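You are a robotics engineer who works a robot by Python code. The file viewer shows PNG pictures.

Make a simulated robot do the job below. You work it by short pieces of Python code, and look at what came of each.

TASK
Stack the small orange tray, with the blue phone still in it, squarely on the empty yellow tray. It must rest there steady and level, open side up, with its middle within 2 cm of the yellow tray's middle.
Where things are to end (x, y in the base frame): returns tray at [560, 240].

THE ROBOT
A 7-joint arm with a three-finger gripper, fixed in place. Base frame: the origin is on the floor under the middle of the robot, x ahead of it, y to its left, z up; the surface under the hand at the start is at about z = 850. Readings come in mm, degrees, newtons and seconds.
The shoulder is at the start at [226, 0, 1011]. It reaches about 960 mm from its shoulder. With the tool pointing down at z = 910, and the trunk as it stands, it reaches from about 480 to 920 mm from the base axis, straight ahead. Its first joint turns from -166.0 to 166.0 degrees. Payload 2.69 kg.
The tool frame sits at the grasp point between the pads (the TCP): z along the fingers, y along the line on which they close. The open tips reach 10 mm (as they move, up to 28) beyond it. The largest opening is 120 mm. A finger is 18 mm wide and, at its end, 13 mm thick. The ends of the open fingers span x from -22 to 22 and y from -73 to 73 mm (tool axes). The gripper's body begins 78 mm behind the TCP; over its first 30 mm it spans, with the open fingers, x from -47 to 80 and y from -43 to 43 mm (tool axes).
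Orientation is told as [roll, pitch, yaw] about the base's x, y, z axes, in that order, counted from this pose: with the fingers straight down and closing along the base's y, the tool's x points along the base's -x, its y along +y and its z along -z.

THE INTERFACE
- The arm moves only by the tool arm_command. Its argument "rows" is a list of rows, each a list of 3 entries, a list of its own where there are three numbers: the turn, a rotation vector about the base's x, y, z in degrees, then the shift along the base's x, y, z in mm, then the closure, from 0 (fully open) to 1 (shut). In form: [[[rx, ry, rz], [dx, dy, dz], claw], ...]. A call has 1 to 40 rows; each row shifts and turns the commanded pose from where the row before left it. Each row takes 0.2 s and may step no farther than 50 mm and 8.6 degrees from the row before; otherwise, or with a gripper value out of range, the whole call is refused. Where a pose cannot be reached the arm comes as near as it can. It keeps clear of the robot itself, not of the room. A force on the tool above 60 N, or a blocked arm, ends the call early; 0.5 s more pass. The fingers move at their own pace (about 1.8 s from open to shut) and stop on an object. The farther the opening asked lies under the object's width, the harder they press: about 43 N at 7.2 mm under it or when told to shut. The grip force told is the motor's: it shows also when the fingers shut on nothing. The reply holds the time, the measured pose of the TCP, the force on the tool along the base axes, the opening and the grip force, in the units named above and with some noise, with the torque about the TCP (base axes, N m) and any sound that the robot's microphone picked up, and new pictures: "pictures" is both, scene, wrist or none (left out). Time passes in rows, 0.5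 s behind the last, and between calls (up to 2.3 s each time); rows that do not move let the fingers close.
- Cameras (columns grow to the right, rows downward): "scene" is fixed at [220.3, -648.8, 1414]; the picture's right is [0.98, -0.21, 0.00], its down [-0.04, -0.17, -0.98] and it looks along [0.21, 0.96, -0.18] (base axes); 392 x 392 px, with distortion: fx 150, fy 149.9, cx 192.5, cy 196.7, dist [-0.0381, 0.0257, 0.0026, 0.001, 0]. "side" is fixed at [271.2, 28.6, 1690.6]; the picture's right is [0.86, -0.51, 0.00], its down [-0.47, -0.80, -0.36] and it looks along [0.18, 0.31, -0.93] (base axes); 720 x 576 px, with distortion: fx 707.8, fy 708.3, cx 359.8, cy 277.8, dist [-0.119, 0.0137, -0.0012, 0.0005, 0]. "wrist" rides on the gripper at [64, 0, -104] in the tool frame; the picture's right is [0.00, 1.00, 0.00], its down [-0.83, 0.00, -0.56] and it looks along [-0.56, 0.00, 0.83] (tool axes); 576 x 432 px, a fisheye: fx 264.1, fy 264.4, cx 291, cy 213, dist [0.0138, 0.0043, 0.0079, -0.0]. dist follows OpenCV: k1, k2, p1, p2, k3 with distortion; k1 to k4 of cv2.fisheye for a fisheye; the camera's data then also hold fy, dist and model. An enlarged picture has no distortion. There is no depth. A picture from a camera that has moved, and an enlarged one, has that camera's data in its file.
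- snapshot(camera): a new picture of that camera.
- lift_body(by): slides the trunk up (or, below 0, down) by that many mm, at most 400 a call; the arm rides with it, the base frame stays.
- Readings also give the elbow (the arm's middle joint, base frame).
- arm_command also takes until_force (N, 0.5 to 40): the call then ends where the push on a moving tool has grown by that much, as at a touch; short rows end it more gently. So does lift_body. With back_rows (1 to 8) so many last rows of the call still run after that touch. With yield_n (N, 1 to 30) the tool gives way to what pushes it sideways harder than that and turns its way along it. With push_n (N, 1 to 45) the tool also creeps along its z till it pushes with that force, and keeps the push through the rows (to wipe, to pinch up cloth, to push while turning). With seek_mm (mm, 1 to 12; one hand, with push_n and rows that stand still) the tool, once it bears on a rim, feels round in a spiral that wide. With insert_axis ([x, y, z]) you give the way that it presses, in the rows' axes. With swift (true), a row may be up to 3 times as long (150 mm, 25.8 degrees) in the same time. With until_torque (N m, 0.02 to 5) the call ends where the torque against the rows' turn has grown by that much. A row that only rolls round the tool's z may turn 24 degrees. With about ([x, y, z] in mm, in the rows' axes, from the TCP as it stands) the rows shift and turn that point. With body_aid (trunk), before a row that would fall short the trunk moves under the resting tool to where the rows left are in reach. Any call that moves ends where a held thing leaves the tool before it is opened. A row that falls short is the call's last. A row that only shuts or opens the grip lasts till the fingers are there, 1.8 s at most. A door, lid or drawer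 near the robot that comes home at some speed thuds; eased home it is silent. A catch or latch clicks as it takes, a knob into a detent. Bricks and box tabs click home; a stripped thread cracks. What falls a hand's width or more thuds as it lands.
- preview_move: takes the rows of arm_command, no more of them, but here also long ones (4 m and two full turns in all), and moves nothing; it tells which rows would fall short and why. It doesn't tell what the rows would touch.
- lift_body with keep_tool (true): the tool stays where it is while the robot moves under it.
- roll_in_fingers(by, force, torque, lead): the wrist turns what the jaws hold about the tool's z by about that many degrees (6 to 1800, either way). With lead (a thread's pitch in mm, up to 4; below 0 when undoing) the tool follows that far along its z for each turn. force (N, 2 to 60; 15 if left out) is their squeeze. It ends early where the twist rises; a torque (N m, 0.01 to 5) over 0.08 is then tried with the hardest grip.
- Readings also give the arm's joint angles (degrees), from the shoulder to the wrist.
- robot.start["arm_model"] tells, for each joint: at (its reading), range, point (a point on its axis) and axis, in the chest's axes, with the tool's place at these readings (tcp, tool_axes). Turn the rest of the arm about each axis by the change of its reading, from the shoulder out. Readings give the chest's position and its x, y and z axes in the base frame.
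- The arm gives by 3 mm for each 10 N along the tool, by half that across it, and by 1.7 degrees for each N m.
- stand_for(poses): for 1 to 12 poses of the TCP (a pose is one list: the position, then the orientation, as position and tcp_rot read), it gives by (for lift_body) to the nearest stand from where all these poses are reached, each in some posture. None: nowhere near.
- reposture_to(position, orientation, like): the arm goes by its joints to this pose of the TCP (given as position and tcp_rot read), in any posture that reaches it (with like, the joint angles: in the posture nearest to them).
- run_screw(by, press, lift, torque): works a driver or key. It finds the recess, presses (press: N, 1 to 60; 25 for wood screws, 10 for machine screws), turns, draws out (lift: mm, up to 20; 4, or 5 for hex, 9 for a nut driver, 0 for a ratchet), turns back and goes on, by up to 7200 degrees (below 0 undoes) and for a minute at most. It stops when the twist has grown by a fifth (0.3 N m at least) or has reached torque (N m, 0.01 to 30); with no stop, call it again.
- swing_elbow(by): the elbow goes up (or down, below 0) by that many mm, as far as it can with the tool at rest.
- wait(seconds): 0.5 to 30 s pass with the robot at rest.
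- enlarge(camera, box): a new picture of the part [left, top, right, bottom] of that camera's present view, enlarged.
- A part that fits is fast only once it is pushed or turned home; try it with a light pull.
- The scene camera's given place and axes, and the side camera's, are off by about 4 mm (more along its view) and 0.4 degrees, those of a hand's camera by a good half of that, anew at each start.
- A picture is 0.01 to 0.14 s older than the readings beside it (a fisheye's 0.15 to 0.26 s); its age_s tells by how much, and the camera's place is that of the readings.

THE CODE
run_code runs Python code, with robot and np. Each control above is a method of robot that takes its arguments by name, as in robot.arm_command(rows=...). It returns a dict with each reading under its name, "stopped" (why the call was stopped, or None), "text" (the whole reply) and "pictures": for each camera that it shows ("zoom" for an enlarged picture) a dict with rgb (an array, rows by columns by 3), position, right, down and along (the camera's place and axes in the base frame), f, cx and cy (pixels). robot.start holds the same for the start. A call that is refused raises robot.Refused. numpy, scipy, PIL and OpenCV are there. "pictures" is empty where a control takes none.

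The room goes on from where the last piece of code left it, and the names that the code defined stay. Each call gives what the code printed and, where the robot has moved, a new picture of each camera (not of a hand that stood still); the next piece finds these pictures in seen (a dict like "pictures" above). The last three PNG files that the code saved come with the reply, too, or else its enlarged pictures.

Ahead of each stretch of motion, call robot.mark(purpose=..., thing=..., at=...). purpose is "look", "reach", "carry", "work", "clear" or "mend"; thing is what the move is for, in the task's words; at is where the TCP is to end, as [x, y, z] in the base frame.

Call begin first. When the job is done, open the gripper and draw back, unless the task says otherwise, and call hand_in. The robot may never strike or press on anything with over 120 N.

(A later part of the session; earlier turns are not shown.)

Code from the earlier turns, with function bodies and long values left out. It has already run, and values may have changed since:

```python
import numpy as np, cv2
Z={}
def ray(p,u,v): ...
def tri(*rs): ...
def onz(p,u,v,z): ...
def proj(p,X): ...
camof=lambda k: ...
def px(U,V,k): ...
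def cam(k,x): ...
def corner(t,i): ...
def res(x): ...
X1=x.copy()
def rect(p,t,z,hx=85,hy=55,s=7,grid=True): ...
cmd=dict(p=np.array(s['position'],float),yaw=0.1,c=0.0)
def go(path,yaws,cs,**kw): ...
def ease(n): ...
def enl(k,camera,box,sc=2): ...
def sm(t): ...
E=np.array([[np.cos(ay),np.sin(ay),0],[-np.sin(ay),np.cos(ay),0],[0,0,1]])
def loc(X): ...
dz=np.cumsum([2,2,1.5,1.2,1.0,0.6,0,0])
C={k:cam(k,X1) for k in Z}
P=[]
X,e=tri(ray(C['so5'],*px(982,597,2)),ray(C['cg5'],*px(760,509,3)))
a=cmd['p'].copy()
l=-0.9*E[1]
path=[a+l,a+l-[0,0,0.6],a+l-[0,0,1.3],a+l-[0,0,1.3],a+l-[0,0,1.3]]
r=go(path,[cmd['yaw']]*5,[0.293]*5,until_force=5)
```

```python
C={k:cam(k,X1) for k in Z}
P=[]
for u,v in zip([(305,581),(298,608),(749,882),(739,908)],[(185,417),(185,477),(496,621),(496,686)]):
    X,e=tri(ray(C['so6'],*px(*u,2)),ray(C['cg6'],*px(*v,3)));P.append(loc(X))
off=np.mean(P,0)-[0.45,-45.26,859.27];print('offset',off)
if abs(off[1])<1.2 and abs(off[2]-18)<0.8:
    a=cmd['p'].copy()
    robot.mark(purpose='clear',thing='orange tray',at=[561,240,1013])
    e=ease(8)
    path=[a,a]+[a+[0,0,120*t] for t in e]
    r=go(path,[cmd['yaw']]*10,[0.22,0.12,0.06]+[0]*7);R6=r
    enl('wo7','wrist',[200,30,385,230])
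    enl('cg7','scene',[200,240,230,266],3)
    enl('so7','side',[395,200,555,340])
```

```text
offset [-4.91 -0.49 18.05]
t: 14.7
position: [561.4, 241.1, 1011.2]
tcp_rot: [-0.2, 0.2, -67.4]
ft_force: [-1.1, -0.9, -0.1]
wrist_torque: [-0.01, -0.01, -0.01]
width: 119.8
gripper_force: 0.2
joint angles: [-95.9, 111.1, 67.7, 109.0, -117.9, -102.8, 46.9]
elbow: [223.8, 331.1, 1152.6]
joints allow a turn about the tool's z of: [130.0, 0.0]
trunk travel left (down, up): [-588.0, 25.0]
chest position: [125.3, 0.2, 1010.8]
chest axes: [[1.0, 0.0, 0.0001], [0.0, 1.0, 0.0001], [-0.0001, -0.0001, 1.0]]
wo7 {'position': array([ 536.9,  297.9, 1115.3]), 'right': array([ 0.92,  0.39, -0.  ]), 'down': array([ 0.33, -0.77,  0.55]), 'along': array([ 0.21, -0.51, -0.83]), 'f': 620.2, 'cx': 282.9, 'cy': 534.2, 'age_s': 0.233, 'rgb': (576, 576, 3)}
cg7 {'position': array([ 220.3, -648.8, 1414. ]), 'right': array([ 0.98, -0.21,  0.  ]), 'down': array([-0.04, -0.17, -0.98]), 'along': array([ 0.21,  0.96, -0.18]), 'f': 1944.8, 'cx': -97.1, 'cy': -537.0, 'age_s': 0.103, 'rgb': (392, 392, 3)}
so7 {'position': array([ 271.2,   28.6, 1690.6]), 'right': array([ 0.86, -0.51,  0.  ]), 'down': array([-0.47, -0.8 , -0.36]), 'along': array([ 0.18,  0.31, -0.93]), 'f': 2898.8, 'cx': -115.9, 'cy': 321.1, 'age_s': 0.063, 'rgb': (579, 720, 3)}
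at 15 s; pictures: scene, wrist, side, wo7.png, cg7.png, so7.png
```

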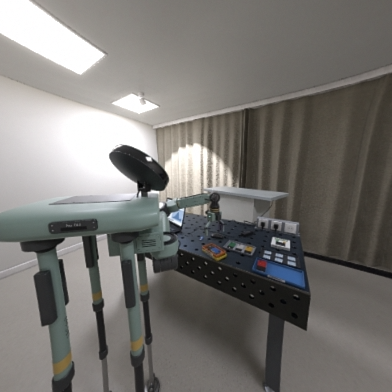

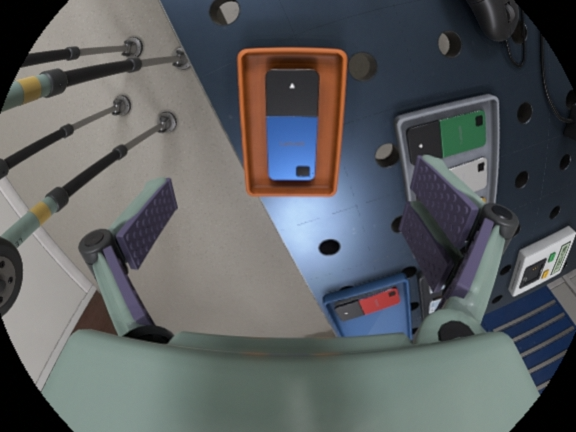

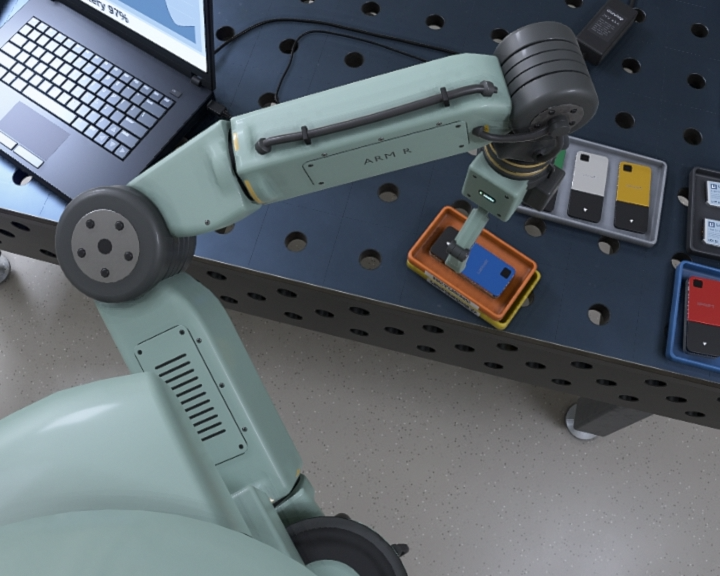

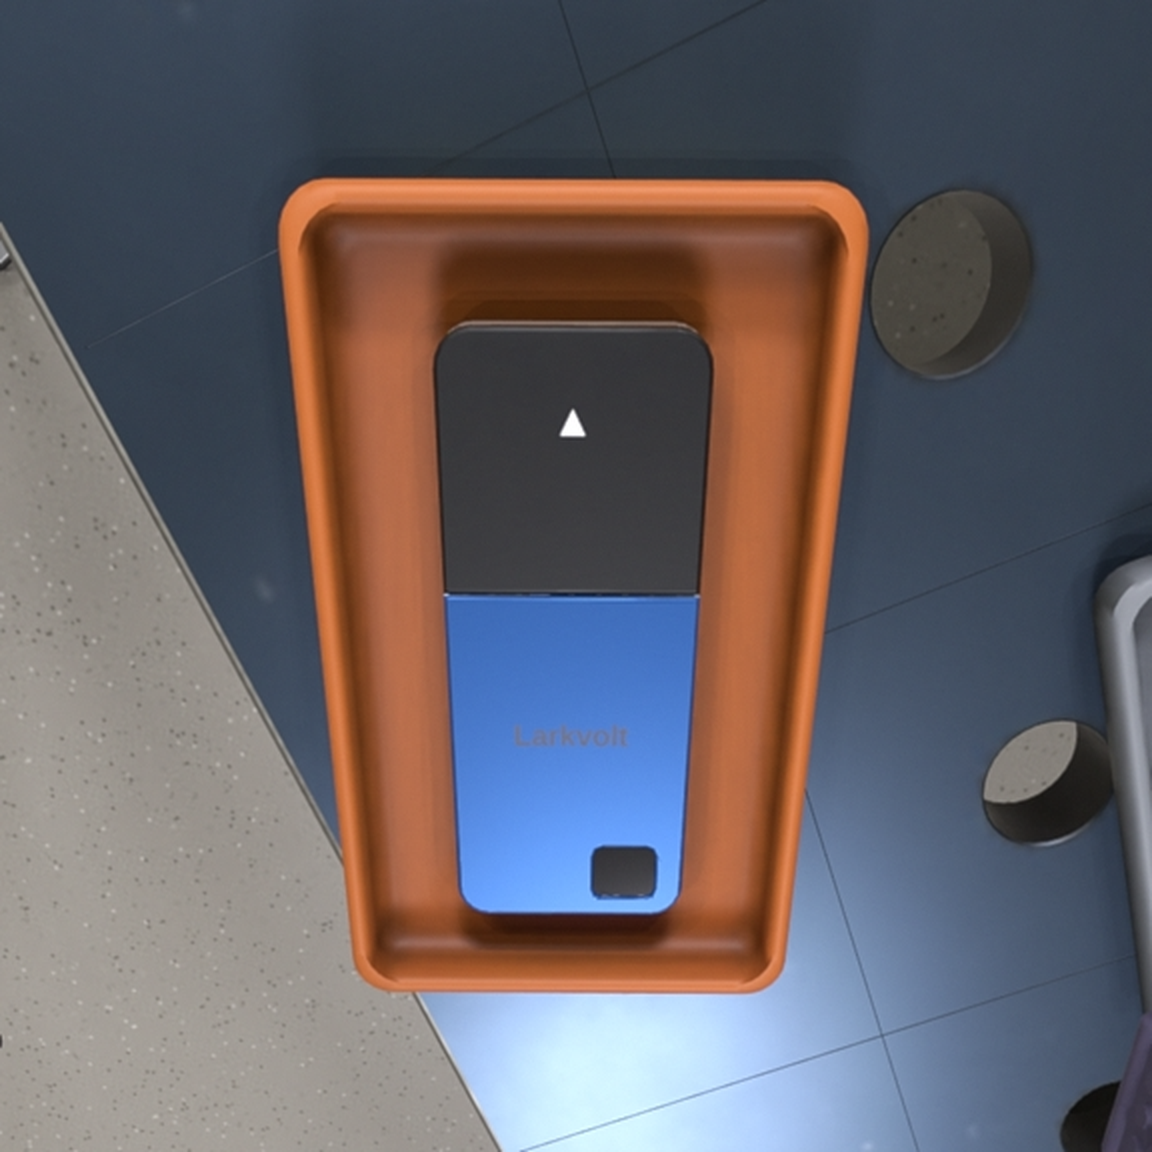

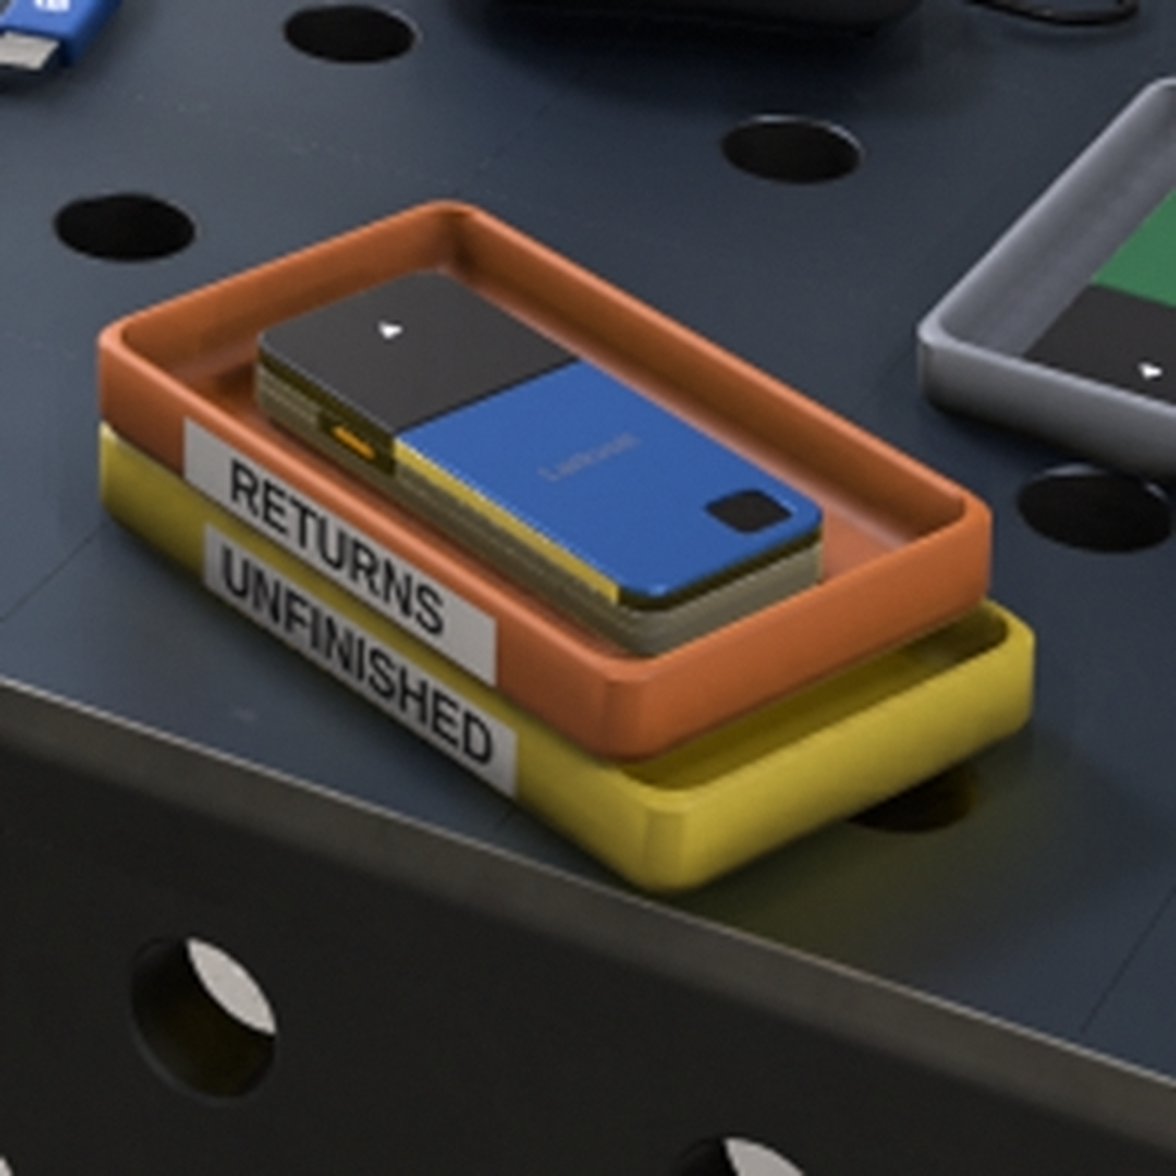

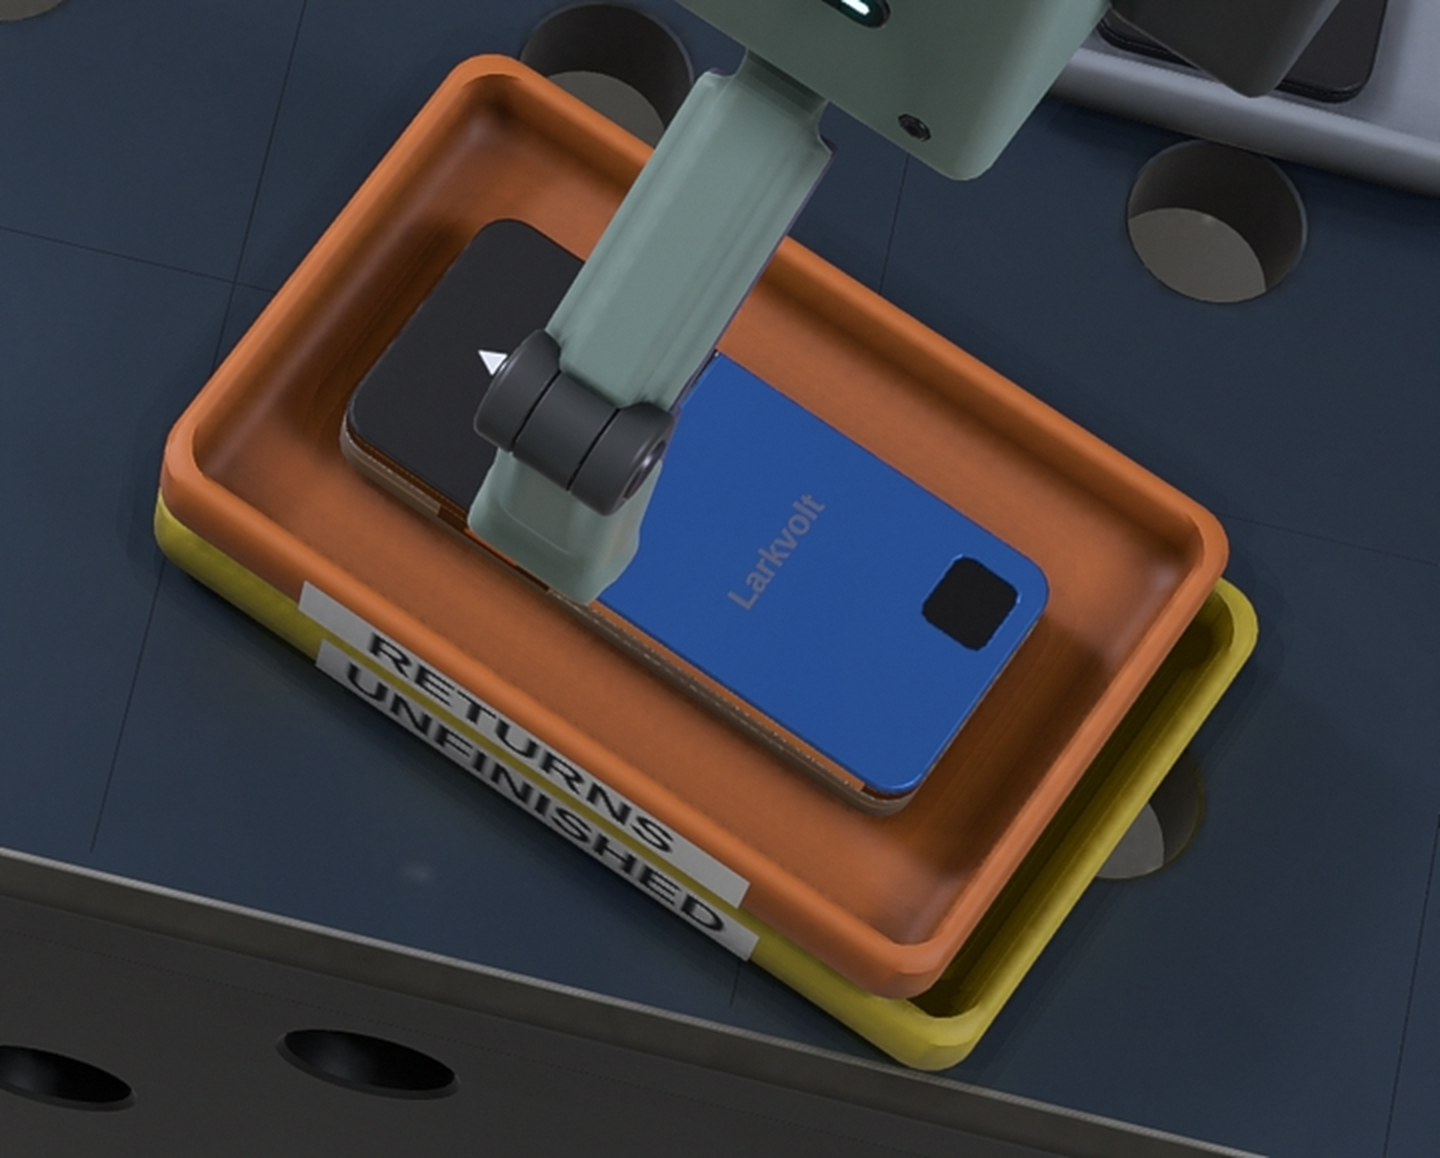

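Request:
hand_in()

```text
Handed in.
```

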